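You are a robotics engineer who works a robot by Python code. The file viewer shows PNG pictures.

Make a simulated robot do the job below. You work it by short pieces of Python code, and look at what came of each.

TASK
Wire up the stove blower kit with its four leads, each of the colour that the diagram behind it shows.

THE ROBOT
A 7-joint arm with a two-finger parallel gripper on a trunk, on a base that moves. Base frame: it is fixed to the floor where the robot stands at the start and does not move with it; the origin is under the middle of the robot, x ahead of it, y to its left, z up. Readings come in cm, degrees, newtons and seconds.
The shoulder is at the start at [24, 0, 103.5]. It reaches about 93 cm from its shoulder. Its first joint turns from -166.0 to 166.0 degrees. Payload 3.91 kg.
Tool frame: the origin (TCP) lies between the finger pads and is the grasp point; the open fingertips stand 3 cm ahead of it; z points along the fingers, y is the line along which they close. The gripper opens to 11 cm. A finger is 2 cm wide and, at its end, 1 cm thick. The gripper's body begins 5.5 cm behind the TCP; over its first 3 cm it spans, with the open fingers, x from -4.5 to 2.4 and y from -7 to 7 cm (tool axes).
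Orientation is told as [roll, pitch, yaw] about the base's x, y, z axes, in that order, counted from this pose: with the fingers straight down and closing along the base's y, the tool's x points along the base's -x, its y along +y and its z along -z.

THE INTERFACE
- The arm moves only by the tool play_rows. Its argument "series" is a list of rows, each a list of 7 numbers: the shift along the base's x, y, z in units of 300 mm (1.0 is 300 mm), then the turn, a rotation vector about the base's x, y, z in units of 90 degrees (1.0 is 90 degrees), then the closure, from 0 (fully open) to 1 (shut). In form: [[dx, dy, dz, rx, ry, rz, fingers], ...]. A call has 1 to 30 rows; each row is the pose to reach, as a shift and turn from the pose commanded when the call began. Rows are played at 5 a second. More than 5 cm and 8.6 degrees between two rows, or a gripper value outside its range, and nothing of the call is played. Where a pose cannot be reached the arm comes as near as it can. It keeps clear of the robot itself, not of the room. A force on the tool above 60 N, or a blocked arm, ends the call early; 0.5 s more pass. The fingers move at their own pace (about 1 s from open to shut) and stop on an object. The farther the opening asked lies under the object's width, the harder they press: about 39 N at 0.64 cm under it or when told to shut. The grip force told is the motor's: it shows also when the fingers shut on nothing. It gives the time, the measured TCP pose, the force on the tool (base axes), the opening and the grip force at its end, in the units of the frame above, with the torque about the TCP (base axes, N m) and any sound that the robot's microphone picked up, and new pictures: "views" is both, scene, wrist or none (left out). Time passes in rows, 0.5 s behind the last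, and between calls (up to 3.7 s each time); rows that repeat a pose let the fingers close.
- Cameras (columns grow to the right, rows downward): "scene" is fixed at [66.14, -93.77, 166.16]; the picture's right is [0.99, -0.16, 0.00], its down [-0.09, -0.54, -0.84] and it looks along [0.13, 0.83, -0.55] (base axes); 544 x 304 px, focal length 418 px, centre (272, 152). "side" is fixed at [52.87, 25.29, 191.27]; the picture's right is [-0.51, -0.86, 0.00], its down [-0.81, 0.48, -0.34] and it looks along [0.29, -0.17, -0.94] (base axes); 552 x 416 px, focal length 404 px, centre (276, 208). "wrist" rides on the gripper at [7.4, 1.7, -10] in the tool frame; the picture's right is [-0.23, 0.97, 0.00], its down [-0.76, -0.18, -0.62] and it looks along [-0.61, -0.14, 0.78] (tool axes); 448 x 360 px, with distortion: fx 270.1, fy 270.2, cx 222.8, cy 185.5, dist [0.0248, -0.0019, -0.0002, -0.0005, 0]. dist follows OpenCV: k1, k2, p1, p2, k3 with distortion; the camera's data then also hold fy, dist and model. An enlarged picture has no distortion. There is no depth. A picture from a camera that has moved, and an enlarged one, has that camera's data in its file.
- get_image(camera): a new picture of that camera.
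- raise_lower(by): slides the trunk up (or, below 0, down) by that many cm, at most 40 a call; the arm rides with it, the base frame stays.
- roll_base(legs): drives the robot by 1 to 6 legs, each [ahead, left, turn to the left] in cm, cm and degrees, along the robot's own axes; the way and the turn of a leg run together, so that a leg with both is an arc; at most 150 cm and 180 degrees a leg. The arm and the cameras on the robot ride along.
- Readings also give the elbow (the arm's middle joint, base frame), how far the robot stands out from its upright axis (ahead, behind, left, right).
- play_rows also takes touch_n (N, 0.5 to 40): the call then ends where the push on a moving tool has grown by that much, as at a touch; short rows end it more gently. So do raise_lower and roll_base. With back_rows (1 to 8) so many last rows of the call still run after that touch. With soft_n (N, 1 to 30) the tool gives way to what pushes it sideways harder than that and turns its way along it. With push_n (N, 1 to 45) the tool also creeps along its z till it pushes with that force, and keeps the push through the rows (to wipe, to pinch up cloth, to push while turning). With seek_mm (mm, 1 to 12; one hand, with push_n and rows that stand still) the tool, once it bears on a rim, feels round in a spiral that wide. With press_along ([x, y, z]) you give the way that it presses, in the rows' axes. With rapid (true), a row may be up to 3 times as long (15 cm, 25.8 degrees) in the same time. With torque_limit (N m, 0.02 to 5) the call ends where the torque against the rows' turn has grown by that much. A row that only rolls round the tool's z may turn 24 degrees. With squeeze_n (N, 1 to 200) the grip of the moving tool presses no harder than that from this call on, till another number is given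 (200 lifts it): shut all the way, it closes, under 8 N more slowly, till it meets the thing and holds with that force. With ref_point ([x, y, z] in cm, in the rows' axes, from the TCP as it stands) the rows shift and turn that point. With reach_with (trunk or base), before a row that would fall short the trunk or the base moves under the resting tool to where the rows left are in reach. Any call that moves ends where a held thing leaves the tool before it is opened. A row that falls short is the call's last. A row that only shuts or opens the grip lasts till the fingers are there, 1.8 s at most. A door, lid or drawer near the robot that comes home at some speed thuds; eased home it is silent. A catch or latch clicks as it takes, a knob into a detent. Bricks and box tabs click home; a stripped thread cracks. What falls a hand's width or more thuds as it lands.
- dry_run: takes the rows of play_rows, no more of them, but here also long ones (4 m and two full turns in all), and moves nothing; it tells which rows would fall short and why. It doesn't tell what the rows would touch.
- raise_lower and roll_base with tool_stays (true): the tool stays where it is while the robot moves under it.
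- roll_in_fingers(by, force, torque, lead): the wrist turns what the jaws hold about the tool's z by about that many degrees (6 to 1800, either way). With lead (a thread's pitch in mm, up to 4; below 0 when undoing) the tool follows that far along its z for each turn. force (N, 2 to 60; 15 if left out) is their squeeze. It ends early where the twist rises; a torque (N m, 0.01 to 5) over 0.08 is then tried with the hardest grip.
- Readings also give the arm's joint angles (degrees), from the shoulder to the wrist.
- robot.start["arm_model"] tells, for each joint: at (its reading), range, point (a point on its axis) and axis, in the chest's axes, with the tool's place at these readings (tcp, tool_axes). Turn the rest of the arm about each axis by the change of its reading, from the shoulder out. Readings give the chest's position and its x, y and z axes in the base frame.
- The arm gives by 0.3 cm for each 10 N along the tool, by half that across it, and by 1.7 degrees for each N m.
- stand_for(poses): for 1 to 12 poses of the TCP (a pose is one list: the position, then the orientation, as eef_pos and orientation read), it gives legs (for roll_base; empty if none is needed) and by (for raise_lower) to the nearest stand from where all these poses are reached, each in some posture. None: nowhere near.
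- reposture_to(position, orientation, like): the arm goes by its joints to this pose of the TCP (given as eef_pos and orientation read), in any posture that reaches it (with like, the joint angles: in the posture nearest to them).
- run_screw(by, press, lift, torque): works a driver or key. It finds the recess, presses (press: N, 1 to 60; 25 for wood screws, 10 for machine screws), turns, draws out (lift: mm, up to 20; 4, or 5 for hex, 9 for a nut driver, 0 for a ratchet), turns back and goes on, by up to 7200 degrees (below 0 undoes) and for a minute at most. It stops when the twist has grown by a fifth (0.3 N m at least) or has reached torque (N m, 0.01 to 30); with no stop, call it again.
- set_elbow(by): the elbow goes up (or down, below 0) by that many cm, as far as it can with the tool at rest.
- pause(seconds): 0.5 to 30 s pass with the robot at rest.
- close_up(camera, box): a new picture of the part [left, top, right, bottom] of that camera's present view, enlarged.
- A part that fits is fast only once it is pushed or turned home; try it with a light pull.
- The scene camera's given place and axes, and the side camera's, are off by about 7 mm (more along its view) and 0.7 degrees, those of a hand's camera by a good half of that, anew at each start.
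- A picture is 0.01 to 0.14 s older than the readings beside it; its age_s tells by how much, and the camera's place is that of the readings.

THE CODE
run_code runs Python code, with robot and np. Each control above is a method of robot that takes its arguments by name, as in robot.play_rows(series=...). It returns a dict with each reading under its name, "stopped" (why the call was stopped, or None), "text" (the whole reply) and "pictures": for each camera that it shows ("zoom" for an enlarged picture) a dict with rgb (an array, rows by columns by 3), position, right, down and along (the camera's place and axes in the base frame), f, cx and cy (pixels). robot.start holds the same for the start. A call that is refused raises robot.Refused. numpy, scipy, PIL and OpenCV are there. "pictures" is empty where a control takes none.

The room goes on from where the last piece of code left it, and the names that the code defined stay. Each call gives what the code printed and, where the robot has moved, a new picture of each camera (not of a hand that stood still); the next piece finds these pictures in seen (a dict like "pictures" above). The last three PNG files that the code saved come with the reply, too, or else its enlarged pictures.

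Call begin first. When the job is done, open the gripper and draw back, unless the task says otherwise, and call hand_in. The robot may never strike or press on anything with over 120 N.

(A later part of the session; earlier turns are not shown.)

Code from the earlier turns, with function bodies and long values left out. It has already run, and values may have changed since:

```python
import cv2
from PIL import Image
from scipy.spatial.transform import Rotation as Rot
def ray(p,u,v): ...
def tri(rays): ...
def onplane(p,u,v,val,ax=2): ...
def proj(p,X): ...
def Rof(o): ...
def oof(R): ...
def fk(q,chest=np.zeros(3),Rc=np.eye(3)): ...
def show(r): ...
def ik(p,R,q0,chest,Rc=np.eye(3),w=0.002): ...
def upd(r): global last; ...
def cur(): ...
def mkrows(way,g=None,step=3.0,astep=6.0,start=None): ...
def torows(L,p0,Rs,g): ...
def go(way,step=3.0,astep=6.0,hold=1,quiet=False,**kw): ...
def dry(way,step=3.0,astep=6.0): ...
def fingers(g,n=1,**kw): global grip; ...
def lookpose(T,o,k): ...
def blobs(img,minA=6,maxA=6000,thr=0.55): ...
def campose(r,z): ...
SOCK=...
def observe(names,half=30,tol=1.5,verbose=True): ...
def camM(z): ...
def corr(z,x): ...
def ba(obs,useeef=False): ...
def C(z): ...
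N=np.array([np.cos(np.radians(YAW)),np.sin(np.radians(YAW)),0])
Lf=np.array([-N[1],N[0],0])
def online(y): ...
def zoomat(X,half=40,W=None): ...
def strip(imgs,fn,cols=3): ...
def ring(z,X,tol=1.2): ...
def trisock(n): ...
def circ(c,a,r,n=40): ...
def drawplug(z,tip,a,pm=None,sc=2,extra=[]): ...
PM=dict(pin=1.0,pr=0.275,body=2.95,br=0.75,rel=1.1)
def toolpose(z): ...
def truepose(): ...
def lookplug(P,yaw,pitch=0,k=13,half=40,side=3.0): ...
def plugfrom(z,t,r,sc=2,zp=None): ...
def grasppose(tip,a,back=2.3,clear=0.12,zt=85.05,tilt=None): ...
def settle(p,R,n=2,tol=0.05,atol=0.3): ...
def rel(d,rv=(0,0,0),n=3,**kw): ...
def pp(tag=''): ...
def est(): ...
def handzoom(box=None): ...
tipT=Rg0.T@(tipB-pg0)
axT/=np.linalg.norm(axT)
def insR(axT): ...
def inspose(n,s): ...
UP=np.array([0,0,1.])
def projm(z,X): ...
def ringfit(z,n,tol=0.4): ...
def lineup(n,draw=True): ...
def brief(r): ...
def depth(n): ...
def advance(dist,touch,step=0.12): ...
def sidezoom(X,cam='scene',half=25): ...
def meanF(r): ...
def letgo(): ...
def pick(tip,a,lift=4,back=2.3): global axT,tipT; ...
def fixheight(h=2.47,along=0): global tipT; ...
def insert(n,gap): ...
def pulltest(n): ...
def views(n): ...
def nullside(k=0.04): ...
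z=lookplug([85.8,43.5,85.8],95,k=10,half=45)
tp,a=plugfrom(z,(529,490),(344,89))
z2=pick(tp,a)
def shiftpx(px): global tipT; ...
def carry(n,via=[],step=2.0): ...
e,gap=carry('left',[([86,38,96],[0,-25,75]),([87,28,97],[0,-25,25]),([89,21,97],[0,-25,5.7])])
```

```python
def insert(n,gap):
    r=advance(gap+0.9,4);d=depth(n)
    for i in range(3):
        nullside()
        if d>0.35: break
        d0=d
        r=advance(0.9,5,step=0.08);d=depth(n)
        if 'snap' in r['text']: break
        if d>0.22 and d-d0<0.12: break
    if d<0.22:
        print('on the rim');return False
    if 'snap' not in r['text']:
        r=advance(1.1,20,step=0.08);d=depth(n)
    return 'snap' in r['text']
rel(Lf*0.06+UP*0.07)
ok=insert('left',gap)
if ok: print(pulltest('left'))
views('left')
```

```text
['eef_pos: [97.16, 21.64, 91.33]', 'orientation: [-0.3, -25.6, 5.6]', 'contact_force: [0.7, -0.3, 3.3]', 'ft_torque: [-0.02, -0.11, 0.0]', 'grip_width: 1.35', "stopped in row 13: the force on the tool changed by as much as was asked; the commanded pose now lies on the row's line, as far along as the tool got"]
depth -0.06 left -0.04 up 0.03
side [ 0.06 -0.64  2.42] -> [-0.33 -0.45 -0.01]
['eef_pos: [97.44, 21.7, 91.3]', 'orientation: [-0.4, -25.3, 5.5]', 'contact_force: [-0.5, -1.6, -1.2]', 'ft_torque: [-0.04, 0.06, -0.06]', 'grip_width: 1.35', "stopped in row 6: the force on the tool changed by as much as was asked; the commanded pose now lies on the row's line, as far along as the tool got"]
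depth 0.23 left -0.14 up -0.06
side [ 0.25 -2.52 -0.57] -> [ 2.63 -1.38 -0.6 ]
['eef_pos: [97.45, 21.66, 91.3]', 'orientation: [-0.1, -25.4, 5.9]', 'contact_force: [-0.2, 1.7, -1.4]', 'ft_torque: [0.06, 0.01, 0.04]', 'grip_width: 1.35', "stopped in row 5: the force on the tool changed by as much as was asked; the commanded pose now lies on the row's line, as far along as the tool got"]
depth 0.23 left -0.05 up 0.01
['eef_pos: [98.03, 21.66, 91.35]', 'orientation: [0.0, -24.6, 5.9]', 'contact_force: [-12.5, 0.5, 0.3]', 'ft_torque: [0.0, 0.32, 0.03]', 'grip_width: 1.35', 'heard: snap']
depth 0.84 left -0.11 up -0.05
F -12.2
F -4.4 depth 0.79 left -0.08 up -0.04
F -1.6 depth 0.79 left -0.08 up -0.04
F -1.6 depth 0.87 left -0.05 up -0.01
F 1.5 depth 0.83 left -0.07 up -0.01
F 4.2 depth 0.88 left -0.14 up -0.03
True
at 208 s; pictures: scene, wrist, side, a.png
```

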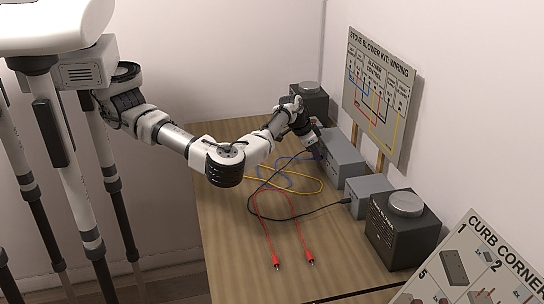

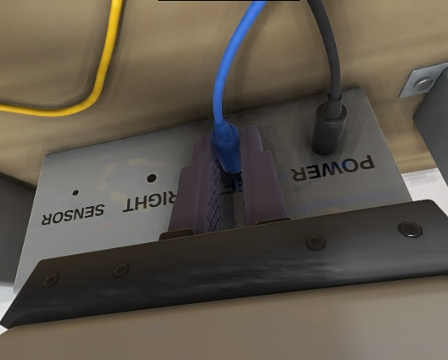

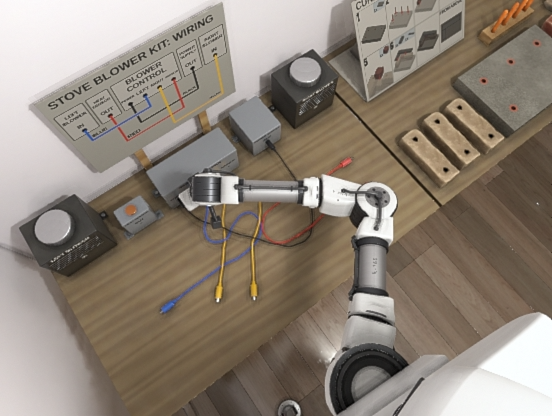

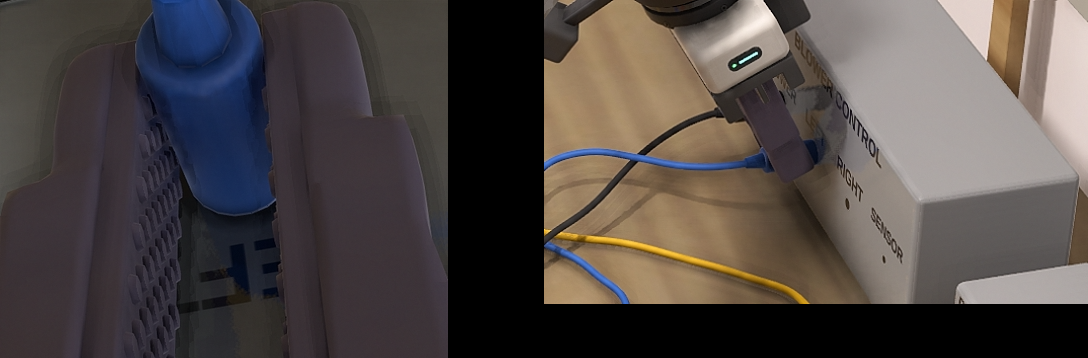

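```python
letgo()
z=zoomat(SOCK['left']-N*1.5,40);z2=sidezoom(SOCK['left'],half=25)
strip([z['rgb'],z2['rgb']],'a.png')
go([([84,30,102],[0,-10,45]),([77,38,100],[0,0,100])])
z=lookplug([76.8,43.7,85.8],100,k=10,half=45)
Image.fromarray(drawplug(z,None,None)).save('b.png')
```

```text
F [-4.81  3.17 -0.13]
F [-4.89  2.77 -1.36]
pos [98.09, 21.56, 91.36] ori [0.0, -25.1, 5.9] F [-0.2, 0.5, 0.2] T [0.01, -0.02, 0.0] w 3.05 g 0.1 stop None
   q [46.9, 79.2, -90.5, 105.1, 59.5, -77.2, 54.1] elbow [67.87, -8.06, 108.95] chest [30.85, 15.23, 115.93] t 211.8
pos [93.26, 21.11, 98.33] ori [-0.1, -25.5, 6.1] F [-0.6, 0.2, 0.0] T [0.01, 0.01, -0.01] w 3.05 g 0.1 stop None
   q [51.6, 83.0, -84.6, 116.3, 64.4, -84.4, 57.9] elbow [65.89, -10.68, 111.79] chest [30.79, 15.27, 116.16] t 213.8
pos [76.83, 38.01, 100.04] ori [-0.3, 0.3, 100.0] F [0.5, 0.0, 0.1] T [-0.04, -0.02, 0.02] w 3.05 g 0.1 stop None
   q [26.6, 87.8, -81.5, 118.5, 91.9, -98.7, -8.0] elbow [74.66, 2.34, 115.22] chest [30.8, 15.27, 116.14] t 217.7
pos [77.2, 39.98, 95.23] ori [0.1, 0.2, 99.8] F [-0.1, -0.2, 0.1] T [0.0, -0.01, -0.01] w 3.05 g 0.0 stop None
   q [24.3, 84.6, -88.5, 116.2, 86.0, -93.8, -8.0] elbow [74.98, 3.95, 113.69] chest [30.81, 15.34, 116.93] t 218.8
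at 219 s; pictures: scene, wrist, side, a.png, b.png
```

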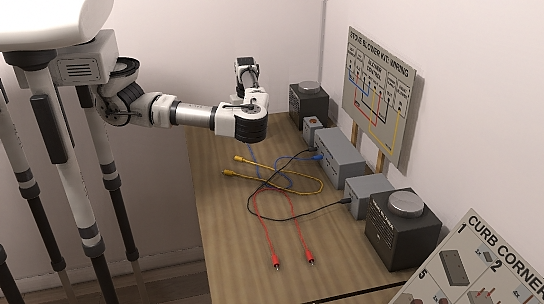

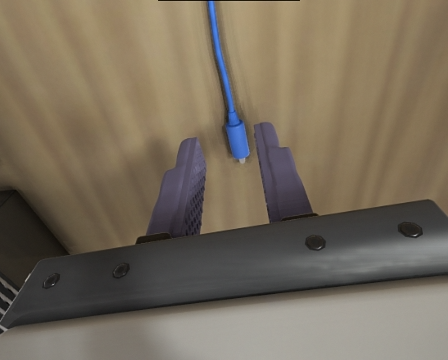

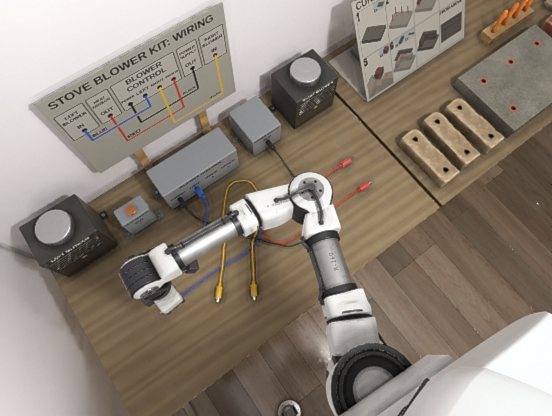

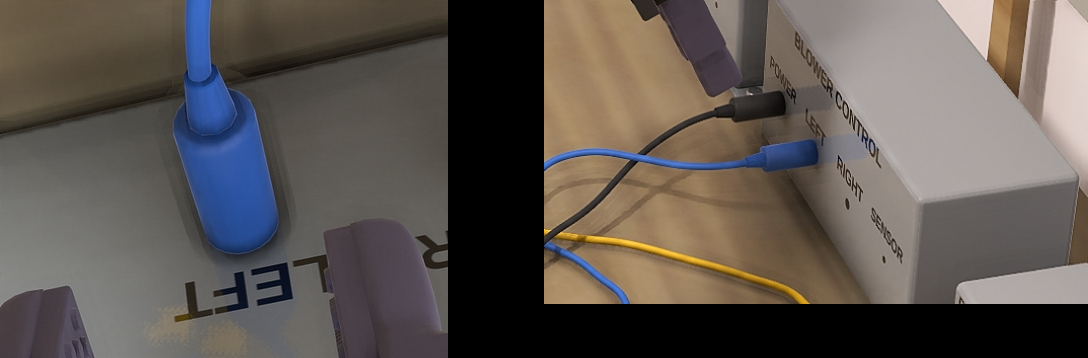

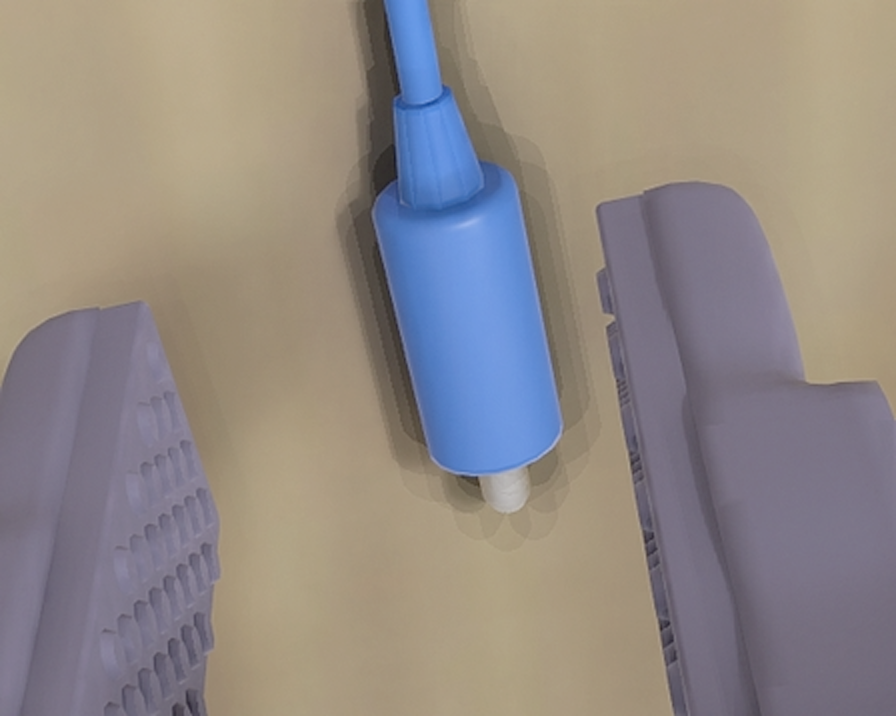

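```python
def fixheight():
    global tipT
    dn=np.array([axT[2],0,-axT[0]]);h=np.array([1,0,3])@dn+0.08-0.75;tipT=tipT+dn*(h-tipT@dn);print(tipT)
def shiftpx(px):
    global tipT
    s=np.array([-0.84,0,-0.54]);tipT=tipT+px/189*axT/(axT@s)*0.75+px/189*s*0.25;print(tipT)
def pickshow(z,t,r,**kw):
    global zh
    tp,a=plugfrom(z,t,r)
    Image.fromarray(drawplug(z,tp,a)).save('b.png')
    zh=pick(tp,a,**kw)
    if zh is not None:
        fixheight();p2,R2=toolpose(zh);Image.fromarray(drawplug(zh,p2+R2@tipT,R2@axT)).save('a.png')
TILT=28
pickshow(z,(510,510),(421,96))
```

```text
tip [76.16 45.64 85.8 ] len 5.03 yaw 99.3
err [-0.08 -0.06  0.1 ] [-0.34 -0.06 -0.24]
stopped in row 14: the force on the tool changed by as much as was asked; the commanded pose now lies on the row's line, as far along as the tool got
corner [76.8  42.31 85.13]
side offset -0.023513822697105047
[-2.17  0.    4.08] [-0.88  0.    0.47]
pos [76.59, 41.83, 88.3] ori [0.2, -28.0, 98.9] F [0.0, -0.1, -0.5] T [-0.01, 0.01, 0.01] w 1.33 g 39.2 stop None
   q [38.4, 66.2, -93.1, 119.2, 77.0, -72.6, -19.8] elbow [68.8, -2.23, 102.41] chest [30.8, 15.34, 116.93] t 227.7
pos [76.95, 41.79, 92.37] ori [0.2, -27.9, 98.9] F [0.3, -0.1, -1.2] T [-0.03, -0.02, 0.0] w 1.33 g 39.2 stop None
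   q [37.3, 68.7, -88.1, 120.4, 80.9, -75.7, -18.0] elbow [69.7, -2.09, 104.09] chest [30.8, 15.34, 116.93] t 229.2
[-2.24  0.    3.96]
at 229 s; pictures: scene, wrist, side, b.png, a.png
```

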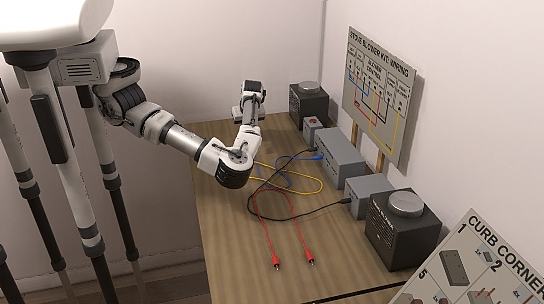

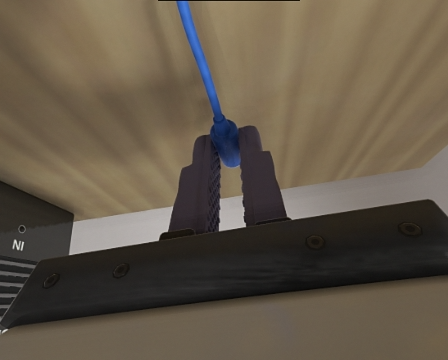

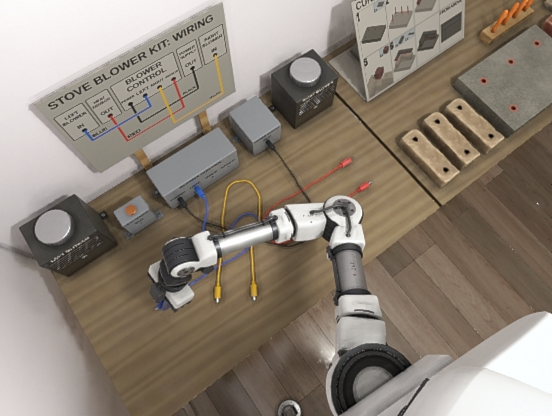

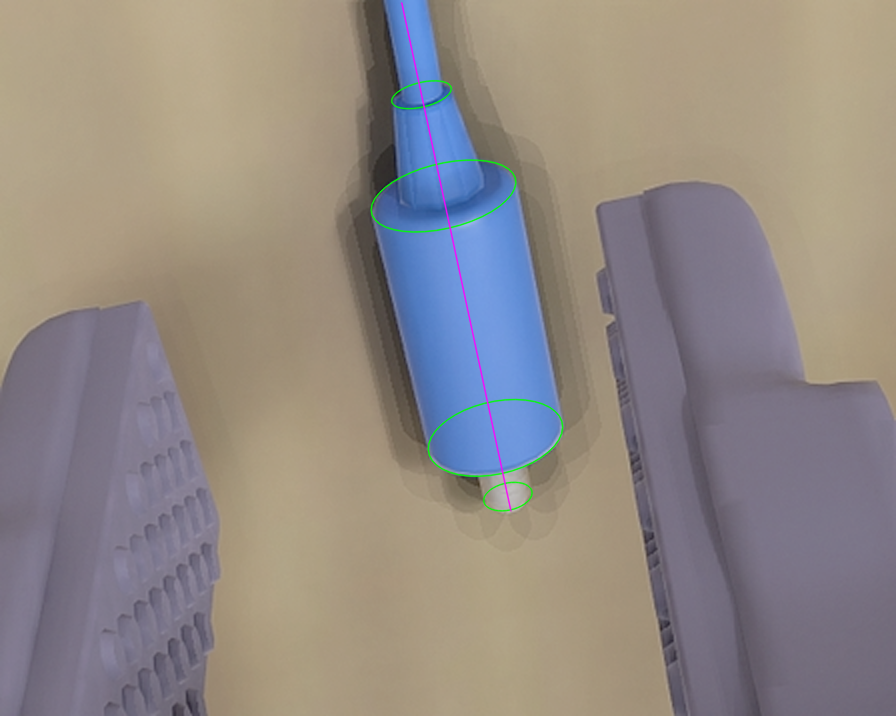

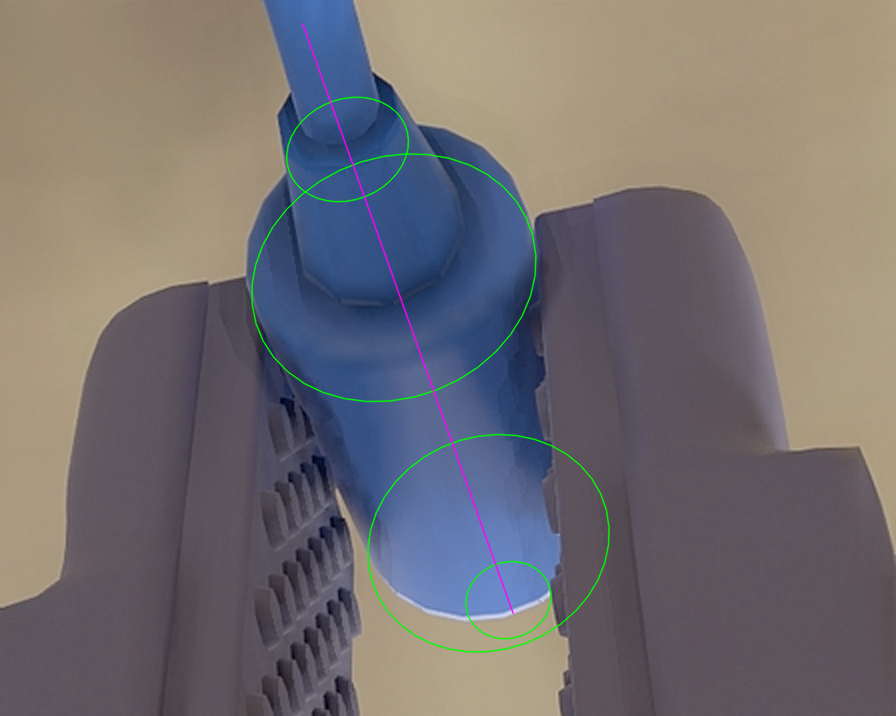

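```python
def shiftpx(px):
    global tipT
    tipT=tipT+px/189*np.array([-0.84,0,-0.54]);print(tipT)
tipT=np.array([-2.12,0,4.07])
e,gap=carry('lblow',[([80,47,94],[0,-28,70]),([85,53,95],[0,-28,25])])
```

```text
pos [91.8, 54.39, 91.78] ori [0.0, -27.7, 5.8] F [-0.4, 0.2, -0.2] T [-0.01, -0.02, 0.03] w 1.33 g 39.0 stop None
   q [1.2, 71.0, -80.2, 87.8, 43.3, -92.0, 75.4] elbow [75.22, 18.39, 105.73] chest [30.8, 15.34, 116.9] t 239.0
by map: gap 1.84 left 0.20 up -0.17 | by eye: left 0.11 up -0.16 score 20.9 axis [-0.  0. -0.]
by map: gap 1.56 left -0.18 up 0.14 | by eye: left -0.11 up 0.03 score 28.7 axis [-0.    0.    0.01]
by map: gap 1.56 left -0.18 up 0.14 | by eye: left -0.11 up 0.03 score 28.5 axis [-0.    0.    0.01]
at 240 s; pictures: scene, wrist, side, a.png
```

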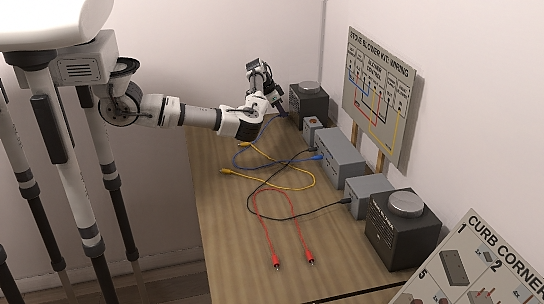

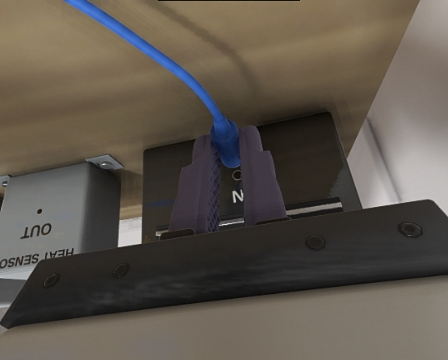

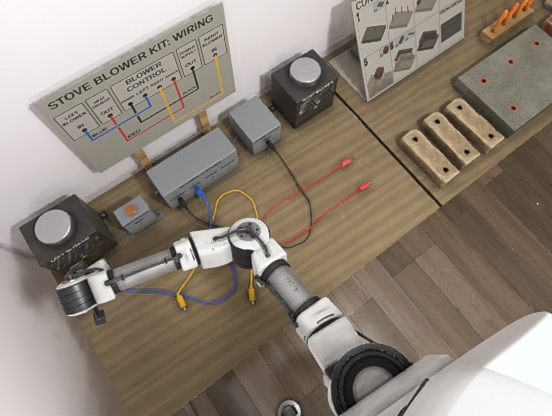

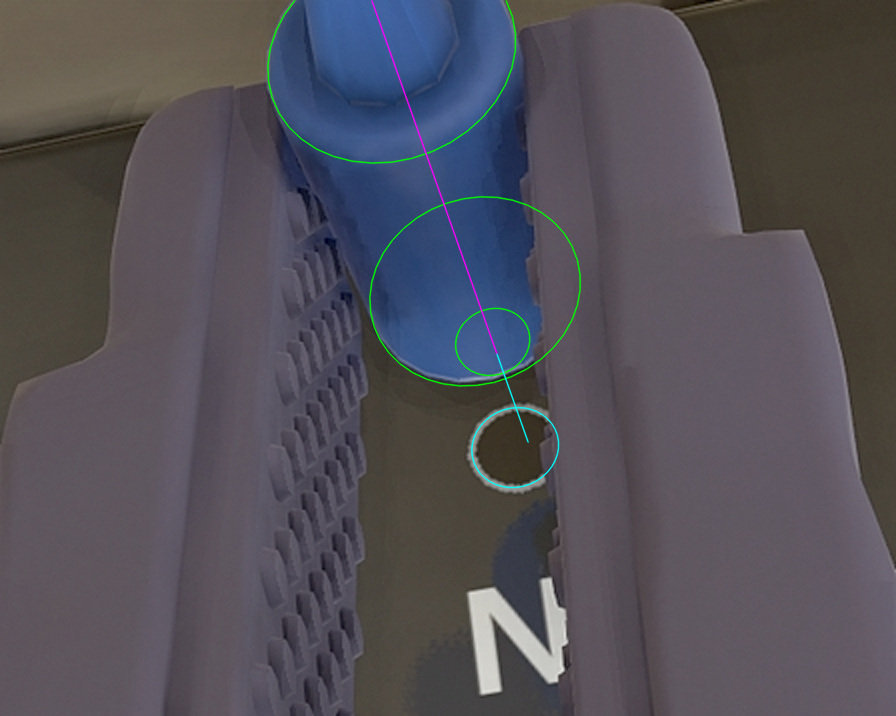

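```python
rel(e*0.8+UP*0.05);e,gap=lineup('lblow',False)
ok=insert('lblow',gap)
if ok: print(pulltest('lblow'))
views('lblow')
```

```text
by map: gap 1.71 left 0.04 up -0.19 | by eye: left -0.03 up -0.12 score 26.1 axis [-0.  0.  0.]
['eef_pos: [94.04, 54.59, 91.83]', 'orientation: [0.0, -28.2, 6.0]', 'contact_force: [0.9, 0.3, -1.3]', 'ft_torque: [-0.01, -0.02, 0.03]', 'grip_width: 1.33', "stopped in row 21: the force on the tool changed by as much as was asked; the commanded pose now lies on the row's line, as far along as the tool got"]
depth 0.50 left -0.07 up 0.14
side [-0.02  0.16  1.53] -> [2.58 0.78 1.12]
['eef_pos: [94.61, 54.78, 91.77]', 'orientation: [-0.2, -27.5, 6.0]', 'contact_force: [-9.5, -2.9, 0.1]', 'ft_torque: [-0.08, 0.22, -0.07]', 'grip_width: 1.33', 'heard: snap']
depth 1.04 left -0.02 up 0.07
F -9.5
F -2.6 depth 1.08 left 0.01 up 0.05
F -0.6 depth 1.02 left 0.03 up 0.04
F 1.6 depth 0.96 left -0.01 up 0.06
F 3.5 depth 1.06 left -0.01 up 0.11
True
at 255 s; pictures: scene, wrist, side, a.png
```

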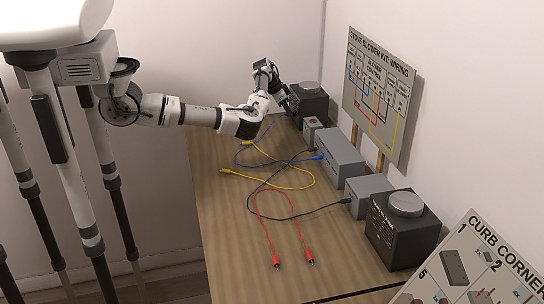

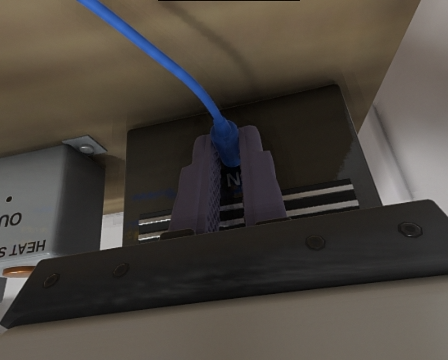

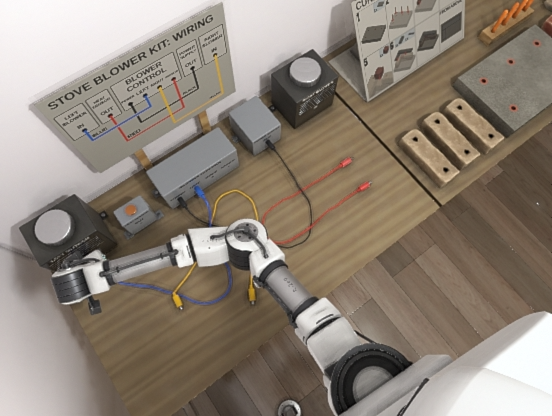

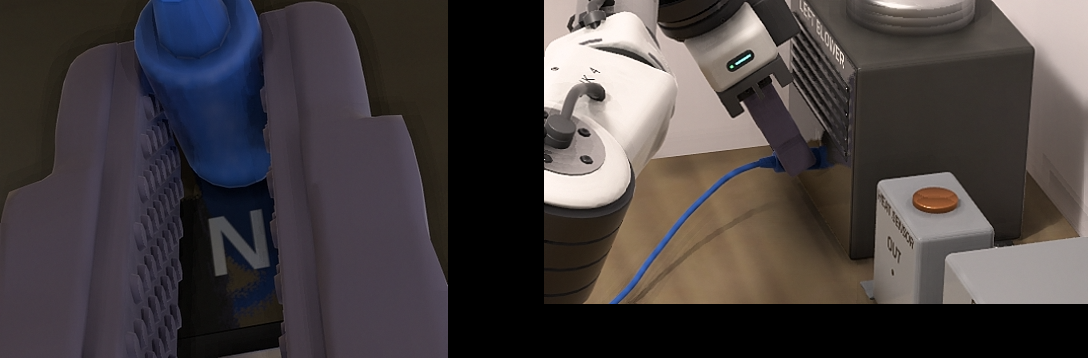

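```python
letgo()
z=zoomat(SOCK['lblow']-N*1.5,40);z2=sidezoom(SOCK['lblow'],half=25)
strip([z['rgb'],z2['rgb']],'a.png')
go([([80,40,106],[0,-15,5]),([78,0,108],[0,-10,-40]),([84,-13,101],[0,0,-85])])
z=robot.close_up(camera='side',box=[70,110,390,330])['pictures']['zoom']
Image.fromarray(cv2.resize(z['rgb'],None,fx=2,fy=2,interpolation=cv2.INTER_CUBIC)).save('c.png')
z=lookplug([86.8,-18.6,85.8],-85,k=10,half=45)
Image.fromarray(drawplug(z,None,None)).save('b.png')
```

```text
F [-5.96 -0.67  0.36]
F [-4.46  0.32  0.52]
pos [94.68, 54.68, 92.27] ori [-0.1, -27.9, 5.7] F [0.2, 0.0, -0.3] T [0.02, -0.01, 0.0] w 3.11 g 0.1 stop None
   q [-0.8, 71.5, -78.1, 81.6, 43.1, -90.0, 71.4] elbow [74.91, 19.52, 106.35] chest [30.8, 15.26, 116.98] t 258.7
pos [89.83, 54.28, 98.92] ori [-0.2, -28.0, 5.4] F [0.3, 0.4, -0.4] T [0.0, 0.0, 0.0] w 3.11 g 0.1 stop None
   q [0.3, 74.5, -74.6, 92.5, 46.4, -100.4, 76.3] elbow [76.09, 18.64, 108.3] chest [30.8, 15.27, 117.01] t 261.4
pos [83.72, -13.05, 101.0] ori [0.5, -0.1, -84.8] F [-0.3, -0.2, -0.9] T [-0.01, -0.03, 0.01] w 3.11 g 0.0 stop None
   q [83.7, 92.2, -84.5, 100.1, 92.9, -94.7, 101.6] elbow [48.46, -20.07, 118.21] chest [30.74, 15.33, 116.32] t 268.2
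pos [86.94, -15.01, 95.03] ori [-0.1, 0.1, -85.2] F [-0.5, -0.2, 0.3] T [0.0, 0.01, 0.02] w 3.11 g 0.2 stop None
   q [79.2, 87.4, -89.3, 91.2, 87.5, -91.0, 97.4] elbow [50.92, -19.11, 115.57] chest [30.76, 15.33, 116.8] t 270.3
at 270 s; pictures: scene, wrist, side, a.png, c.png, b.png
```

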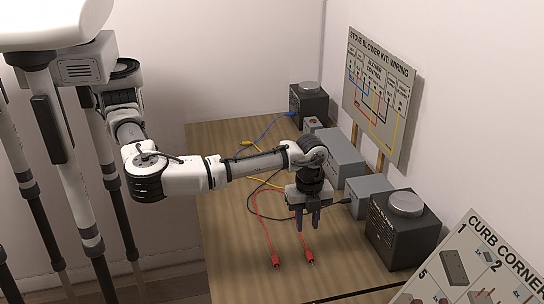

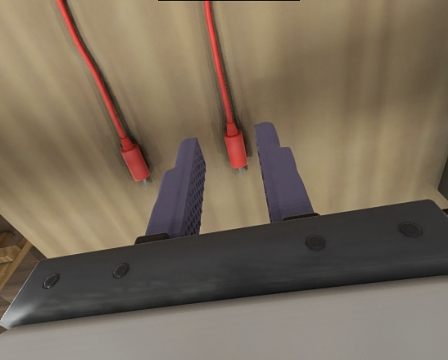

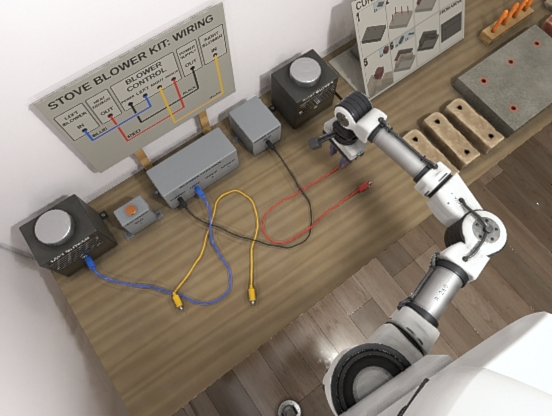

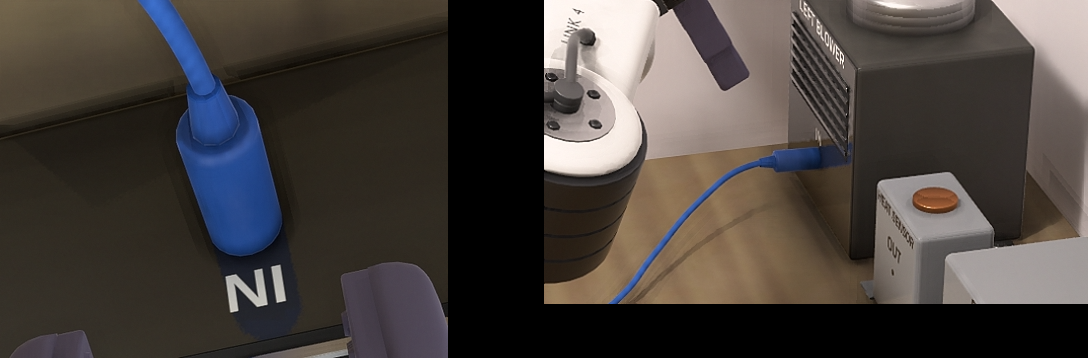

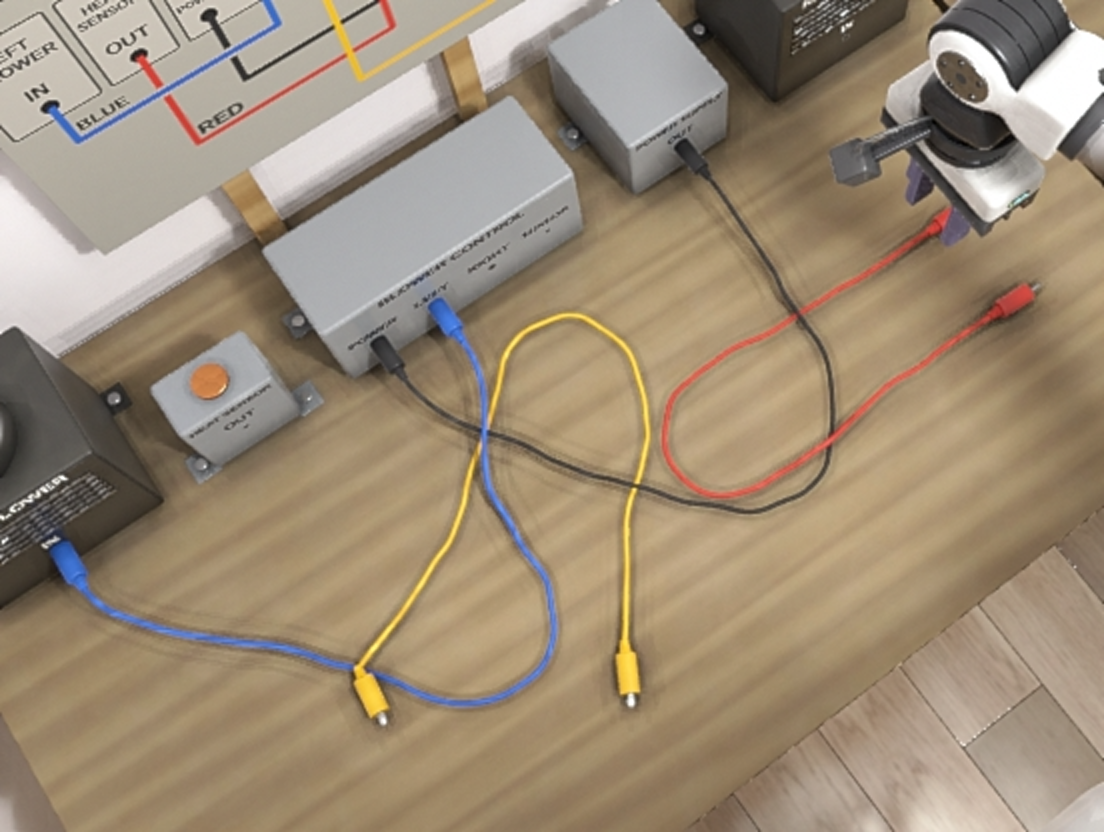

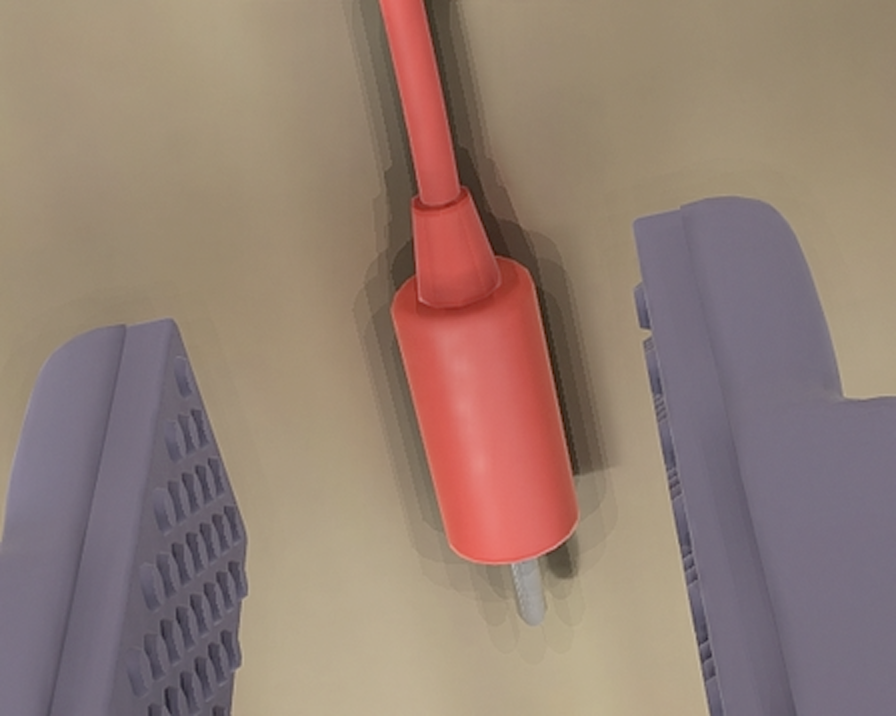

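```python
zr1=z
tp,a=plugfrom(zr1,(533,623),(441,198))
p,o=lookpose(tp-a*2.5,[0,5,-10],13)
go([(p,o)],hold=3);zr2=zoomat(tp-a*2.5,40)
PMB=dict(PM);PMR=dict(pin=1.4,pr=0.175,body=2.8,br=0.75,rel=1.1)
strip([drawplug(zr1,tp,a,PMR),drawplug(zr2,tp,a,PMR)],'a.png',cols=2)
```

```text
tip [ 87.27 -22.09  85.8 ] len 5.41 yaw -86.2
pos [80.64, -16.65, 96.62] ori [-0.2, 5.2, -9.6] F [-1.0, -0.7, 0.0] T [-0.03, 0.02, 0.0] w 3.11 g 0.1 stop None
   q [86.8, 88.6, -88.9, 97.8, 90.5, -96.1, 21.0] elbow [46.66, -20.59, 116.42] chest [30.83, 15.23, 117.05] t 274.1
at 274 s; pictures: scene, wrist, side, a.png
```

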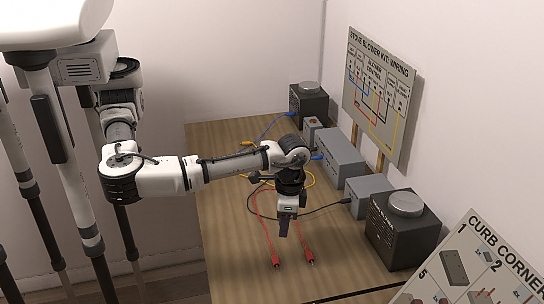

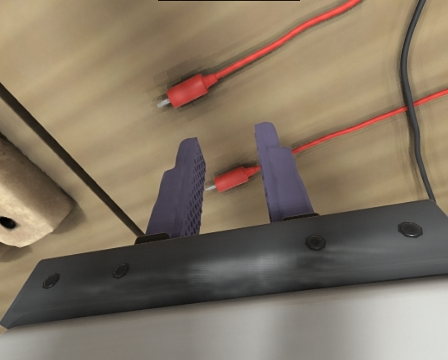

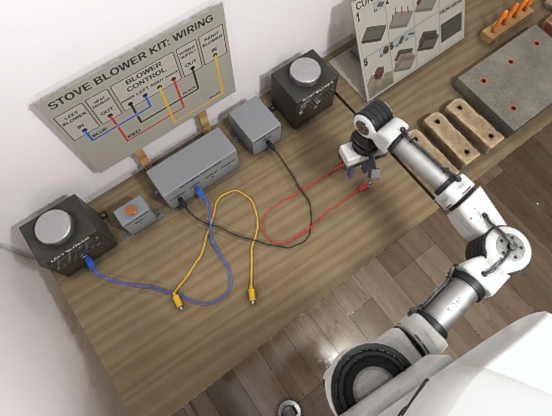

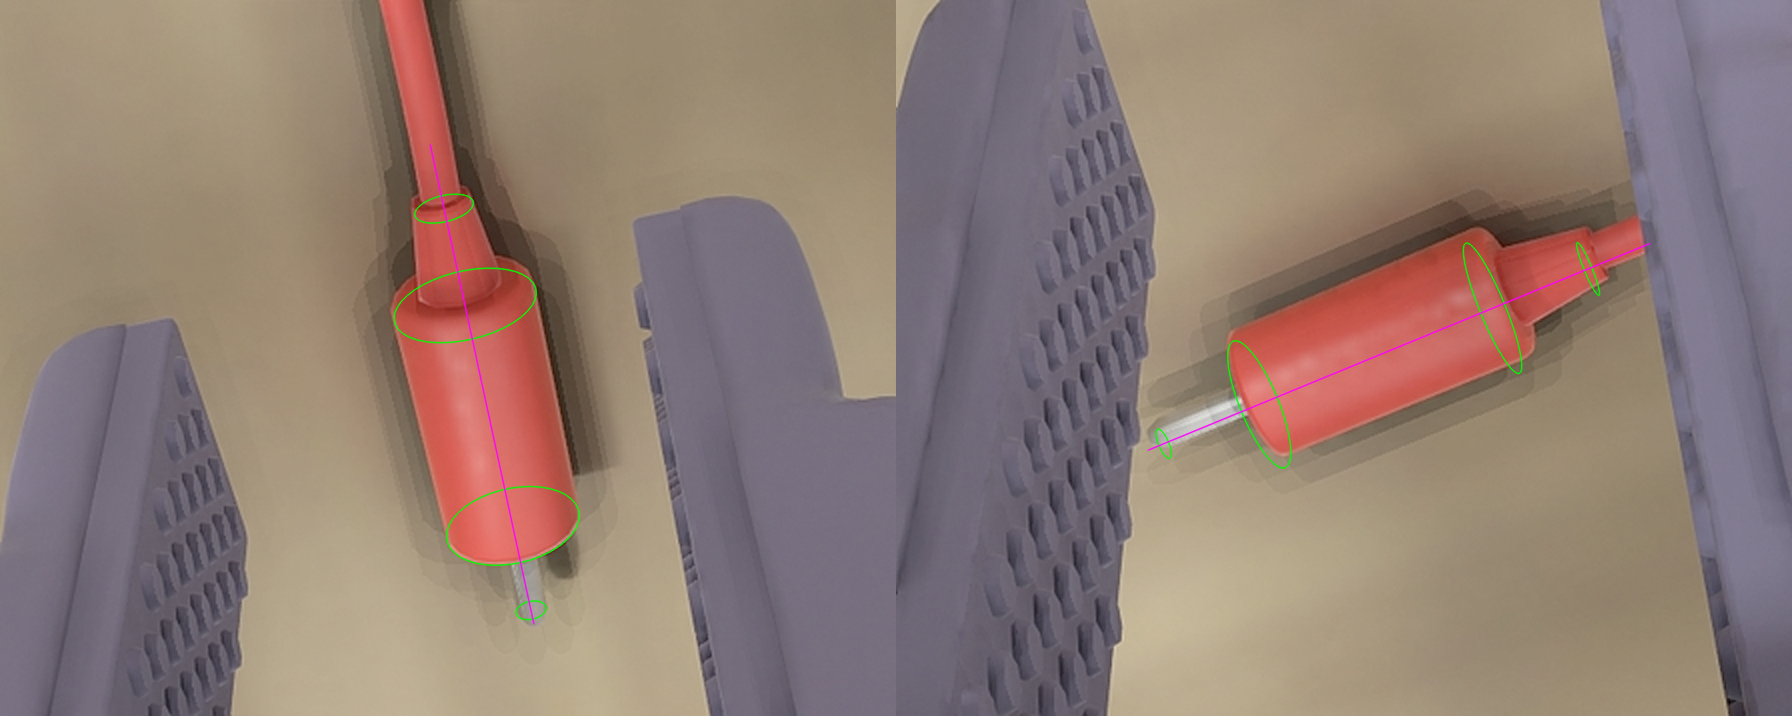

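```python
PMR=dict(pin=1.4,pr=0.175,body=2.95,br=0.75,rel=1.1);PM=PMR
TILT=25
def fixheight():
    global tipT
    dn=np.array([axT[2],0,-axT[0]]);h=np.array([1,0,3])@dn+0.08-0.75;tipT=tipT+0.5*dn*(h-tipT@dn);print(tipT)
go([([86,-16,97],[0,-10,-85])])
pickshow(zr1,(533,623),(441,198))
```

```text
pos [85.95, -15.84, 96.86] ori [0.4, -10.4, -85.4] F [-0.4, -0.8, 0.5] T [-0.01, 0.01, -0.01] w 3.11 g 0.1 stop None
   q [80.7, 89.0, -89.0, 98.0, 78.9, -93.0, 102.4] elbow [50.22, -19.4, 116.52] chest [30.85, 15.25, 116.94] t 277.2
tip [ 87.27 -22.09  85.8 ] len 5.41 yaw -86.2
err [ 0.23 -0.03 -0.12] [-0.15 -0.45 -0.13]
stopped in row 13: the force on the tool changed by as much as was asked; the commanded pose now lies on the row's line, as far along as the tool got
corner [ 87.13 -18.38  84.99]
side offset -0.12085391627506456
[-2.71  0.    3.83] [-0.91  0.    0.42]
pos [87.21, -18.14, 88.13] ori [0.0, -24.8, -86.1] F [-0.7, -0.4, 0.4] T [0.01, 0.0, -0.03] w 1.36 g 38.7 stop None
   q [77.0, 87.1, -101.1, 97.1, 61.9, -87.3, 109.9] elbow [52.55, -18.79, 113.56] chest [30.74, 15.17, 116.21] t 285.7
pos [87.12, -17.86, 92.08] ori [0.0, -24.9, -86.1] F [0.0, -0.8, -0.3] T [0.02, 0.0, 0.0] w 1.36 g 38.5 stop None
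   q [77.7, 89.4, -97.4, 98.9, 64.6, -90.6, 108.9] elbow [52.06, -19.1, 115.63] chest [30.74, 15.17, 116.21] t 287.2
[-2.68  0.    3.89]
at 287 s; pictures: scene, wrist, side, b.png, a.png
```

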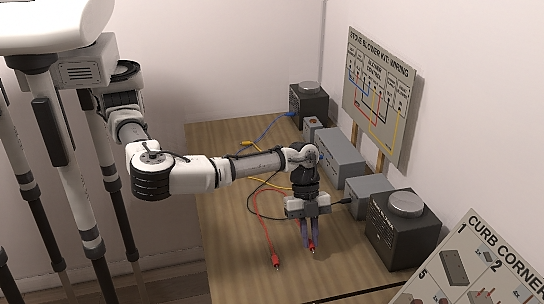

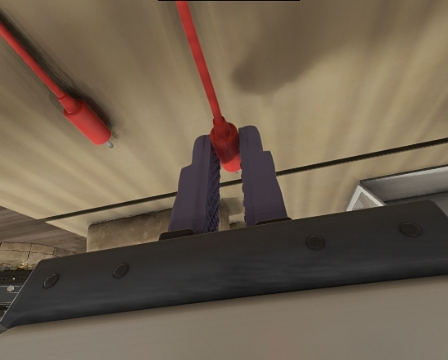

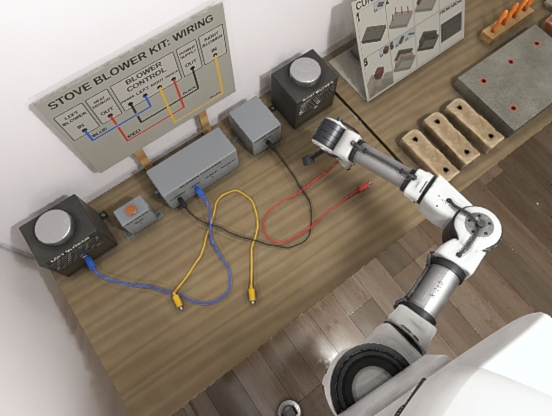

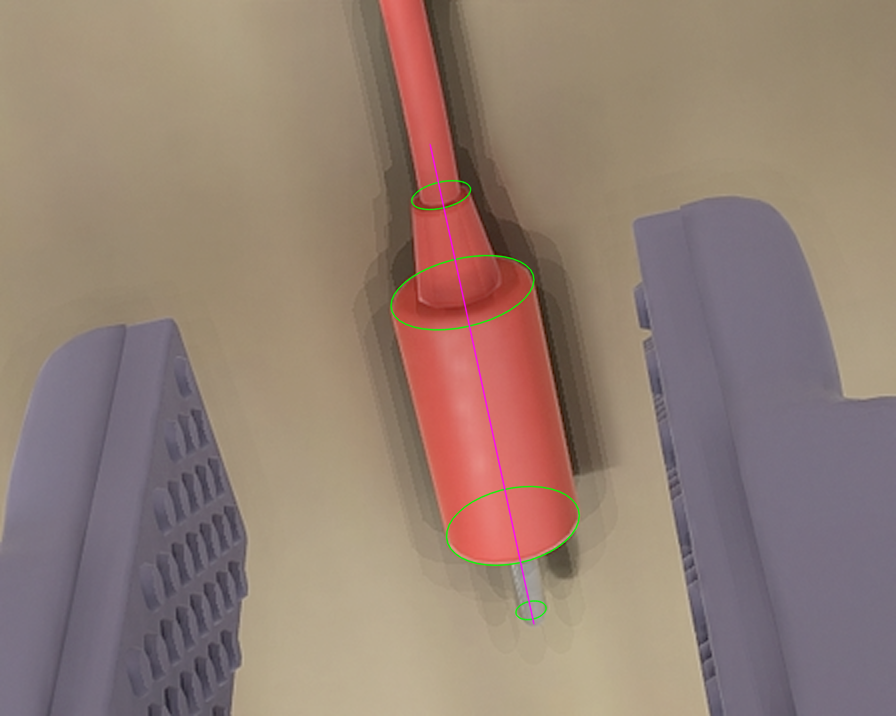

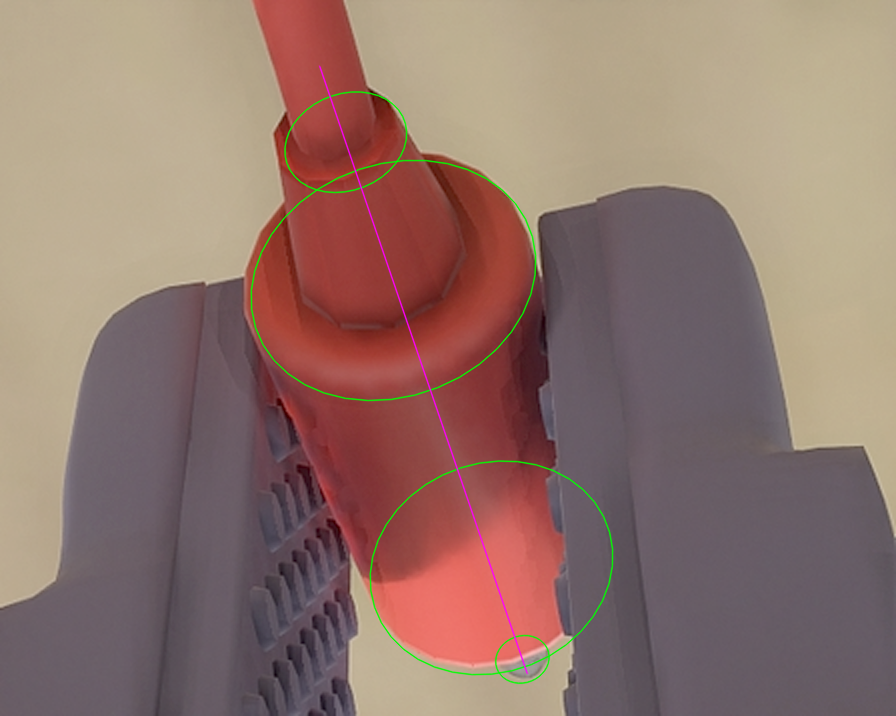

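```python
shiftpx(-7)
e,gap=carry('sensor',[([87,-15,96],[0,-25,-60]),([88,-5,97.5],[0,-25,-10]),([89,9,97],[0,-25,5.7])])
```

```text
[-2.65  0.    3.91]
pos [95.91, 10.34, 91.42] ori [0.5, -25.3, 5.3] F [0.4, 0.2, 0.3] T [0.01, 0.0, -0.02] w 1.36 g 39.2 stop None
   q [62.2, 88.6, -97.8, 109.8, 67.7, -65.0, 47.8] elbow [60.76, -14.54, 114.42] chest [30.89, 15.21, 115.8] t 303.7
by map: gap 2.00 left 0.16 up -0.11 | by eye: left 0.21 up -0.11 score 10.5 axis [ 0.   -0.    0.01]
by map: gap 1.41 left 0.11 up -0.12 | by eye: left -0.06 up -0.10 score 30.1 axis [-0.    0.   -0.01]
by map: gap 1.43 left 0.08 up -0.09 | by eye: left -0.08 up -0.08 score 33.3 axis [-0.    0.   -0.01]
at 305 s; pictures: scene, wrist, side, a.png
```

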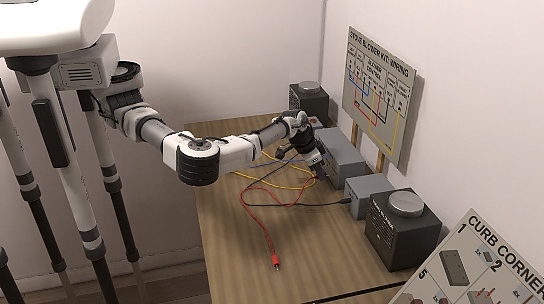

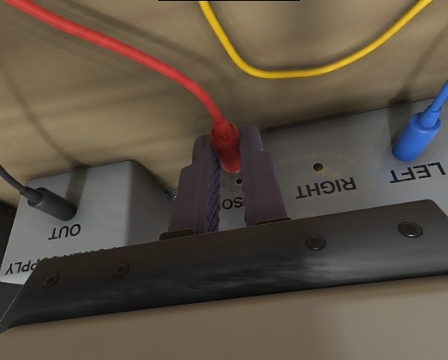

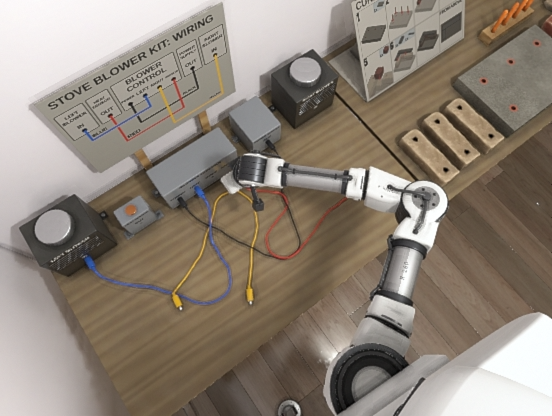

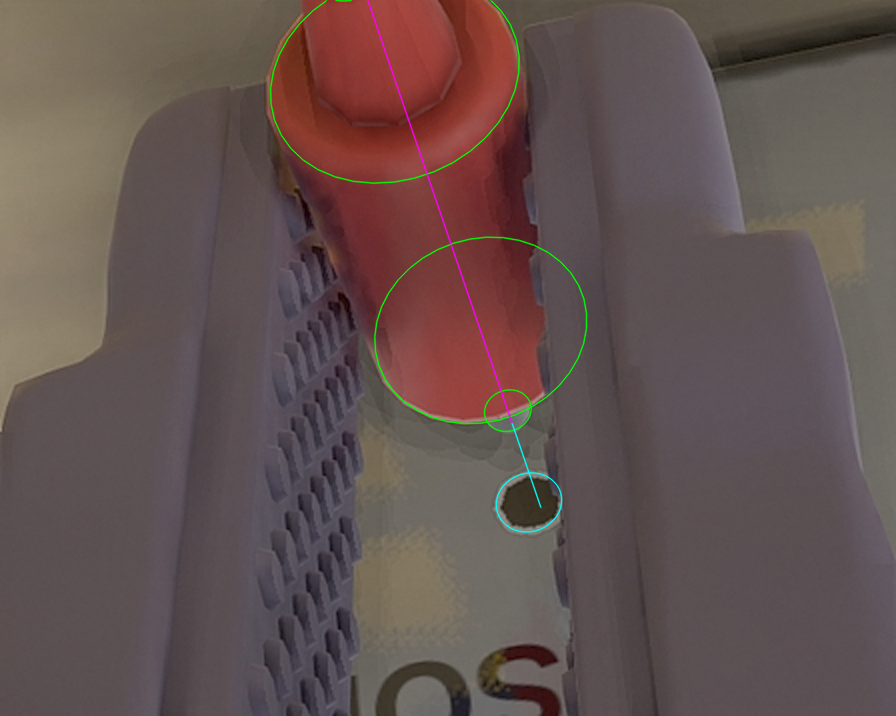

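```python
rel(Lf*(e@Lf));e,gap=lineup('sensor',False)
def feel(n,gap):
    L=PM['pin']
    r=advance(gap+L-0.1,4);d=depth(n)
    for i in range(3):
        nullside()
        if d>L-0.65 or 'snap' in r['text']: break
        d0=d
        r=advance(L-0.1-max(d,0)+0.1,5,step=0.08);d=depth(n)
        if abs(d-d0)<0.12: break
    return d,r
d,r=feel('sensor',gap)
views('sensor')
```

```text
by map: gap 1.45 left 0.14 up 0.00 | by eye: left -0.09 up 0.06 score 32.8 axis [-0.    0.   -0.01]
['eef_pos: [98.28, 10.84, 91.4]', 'orientation: [0.1, -24.6, 6.0]', 'contact_force: [-1.1, -0.7, -0.7]', 'ft_torque: [-0.04, 0.0, -0.01]', 'grip_width: 1.36', "stopped in row 18: the force on the tool changed by as much as was asked; the commanded pose now lies on the row's line, as far along as the tool got"]
depth 0.38 left -0.07 up 0.01
side [ 0.03 -0.31  1.37] -> [0.11 0.08 0.24]
['eef_pos: [98.6, 10.65, 91.44]', 'orientation: [-0.1, -25.0, 6.0]', 'contact_force: [2.3, -0.4, 1.2]', 'ft_torque: [0.02, -0.12, 0.0]', 'grip_width: 1.36', "stopped in row 6: the force on the tool changed by as much as was asked; the commanded pose now lies on the row's line, as far along as the tool got"]
depth 0.58 left -0.13 up 0.05
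side [-0.    0.05  1.14] -> [2.75 1.08 0.2 ]
['eef_pos: [98.71, 10.76, 91.36]', 'orientation: [0.1, -24.4, 6.1]', 'contact_force: [-1.4, 0.0, -0.8]', 'ft_torque: [0.04, 0.0, 0.01]', 'grip_width: 1.36', "stopped in row 6: the force on the tool changed by as much as was asked; the commanded pose now lies on the row's line, as far along as the tool got"]
depth 0.78 left -0.04 up 0.04
side [-0.07  0.66 -0.75] -> [-0.93 -1.26 -2.03]
at 319 s; pictures: scene, wrist, side, a.png
```

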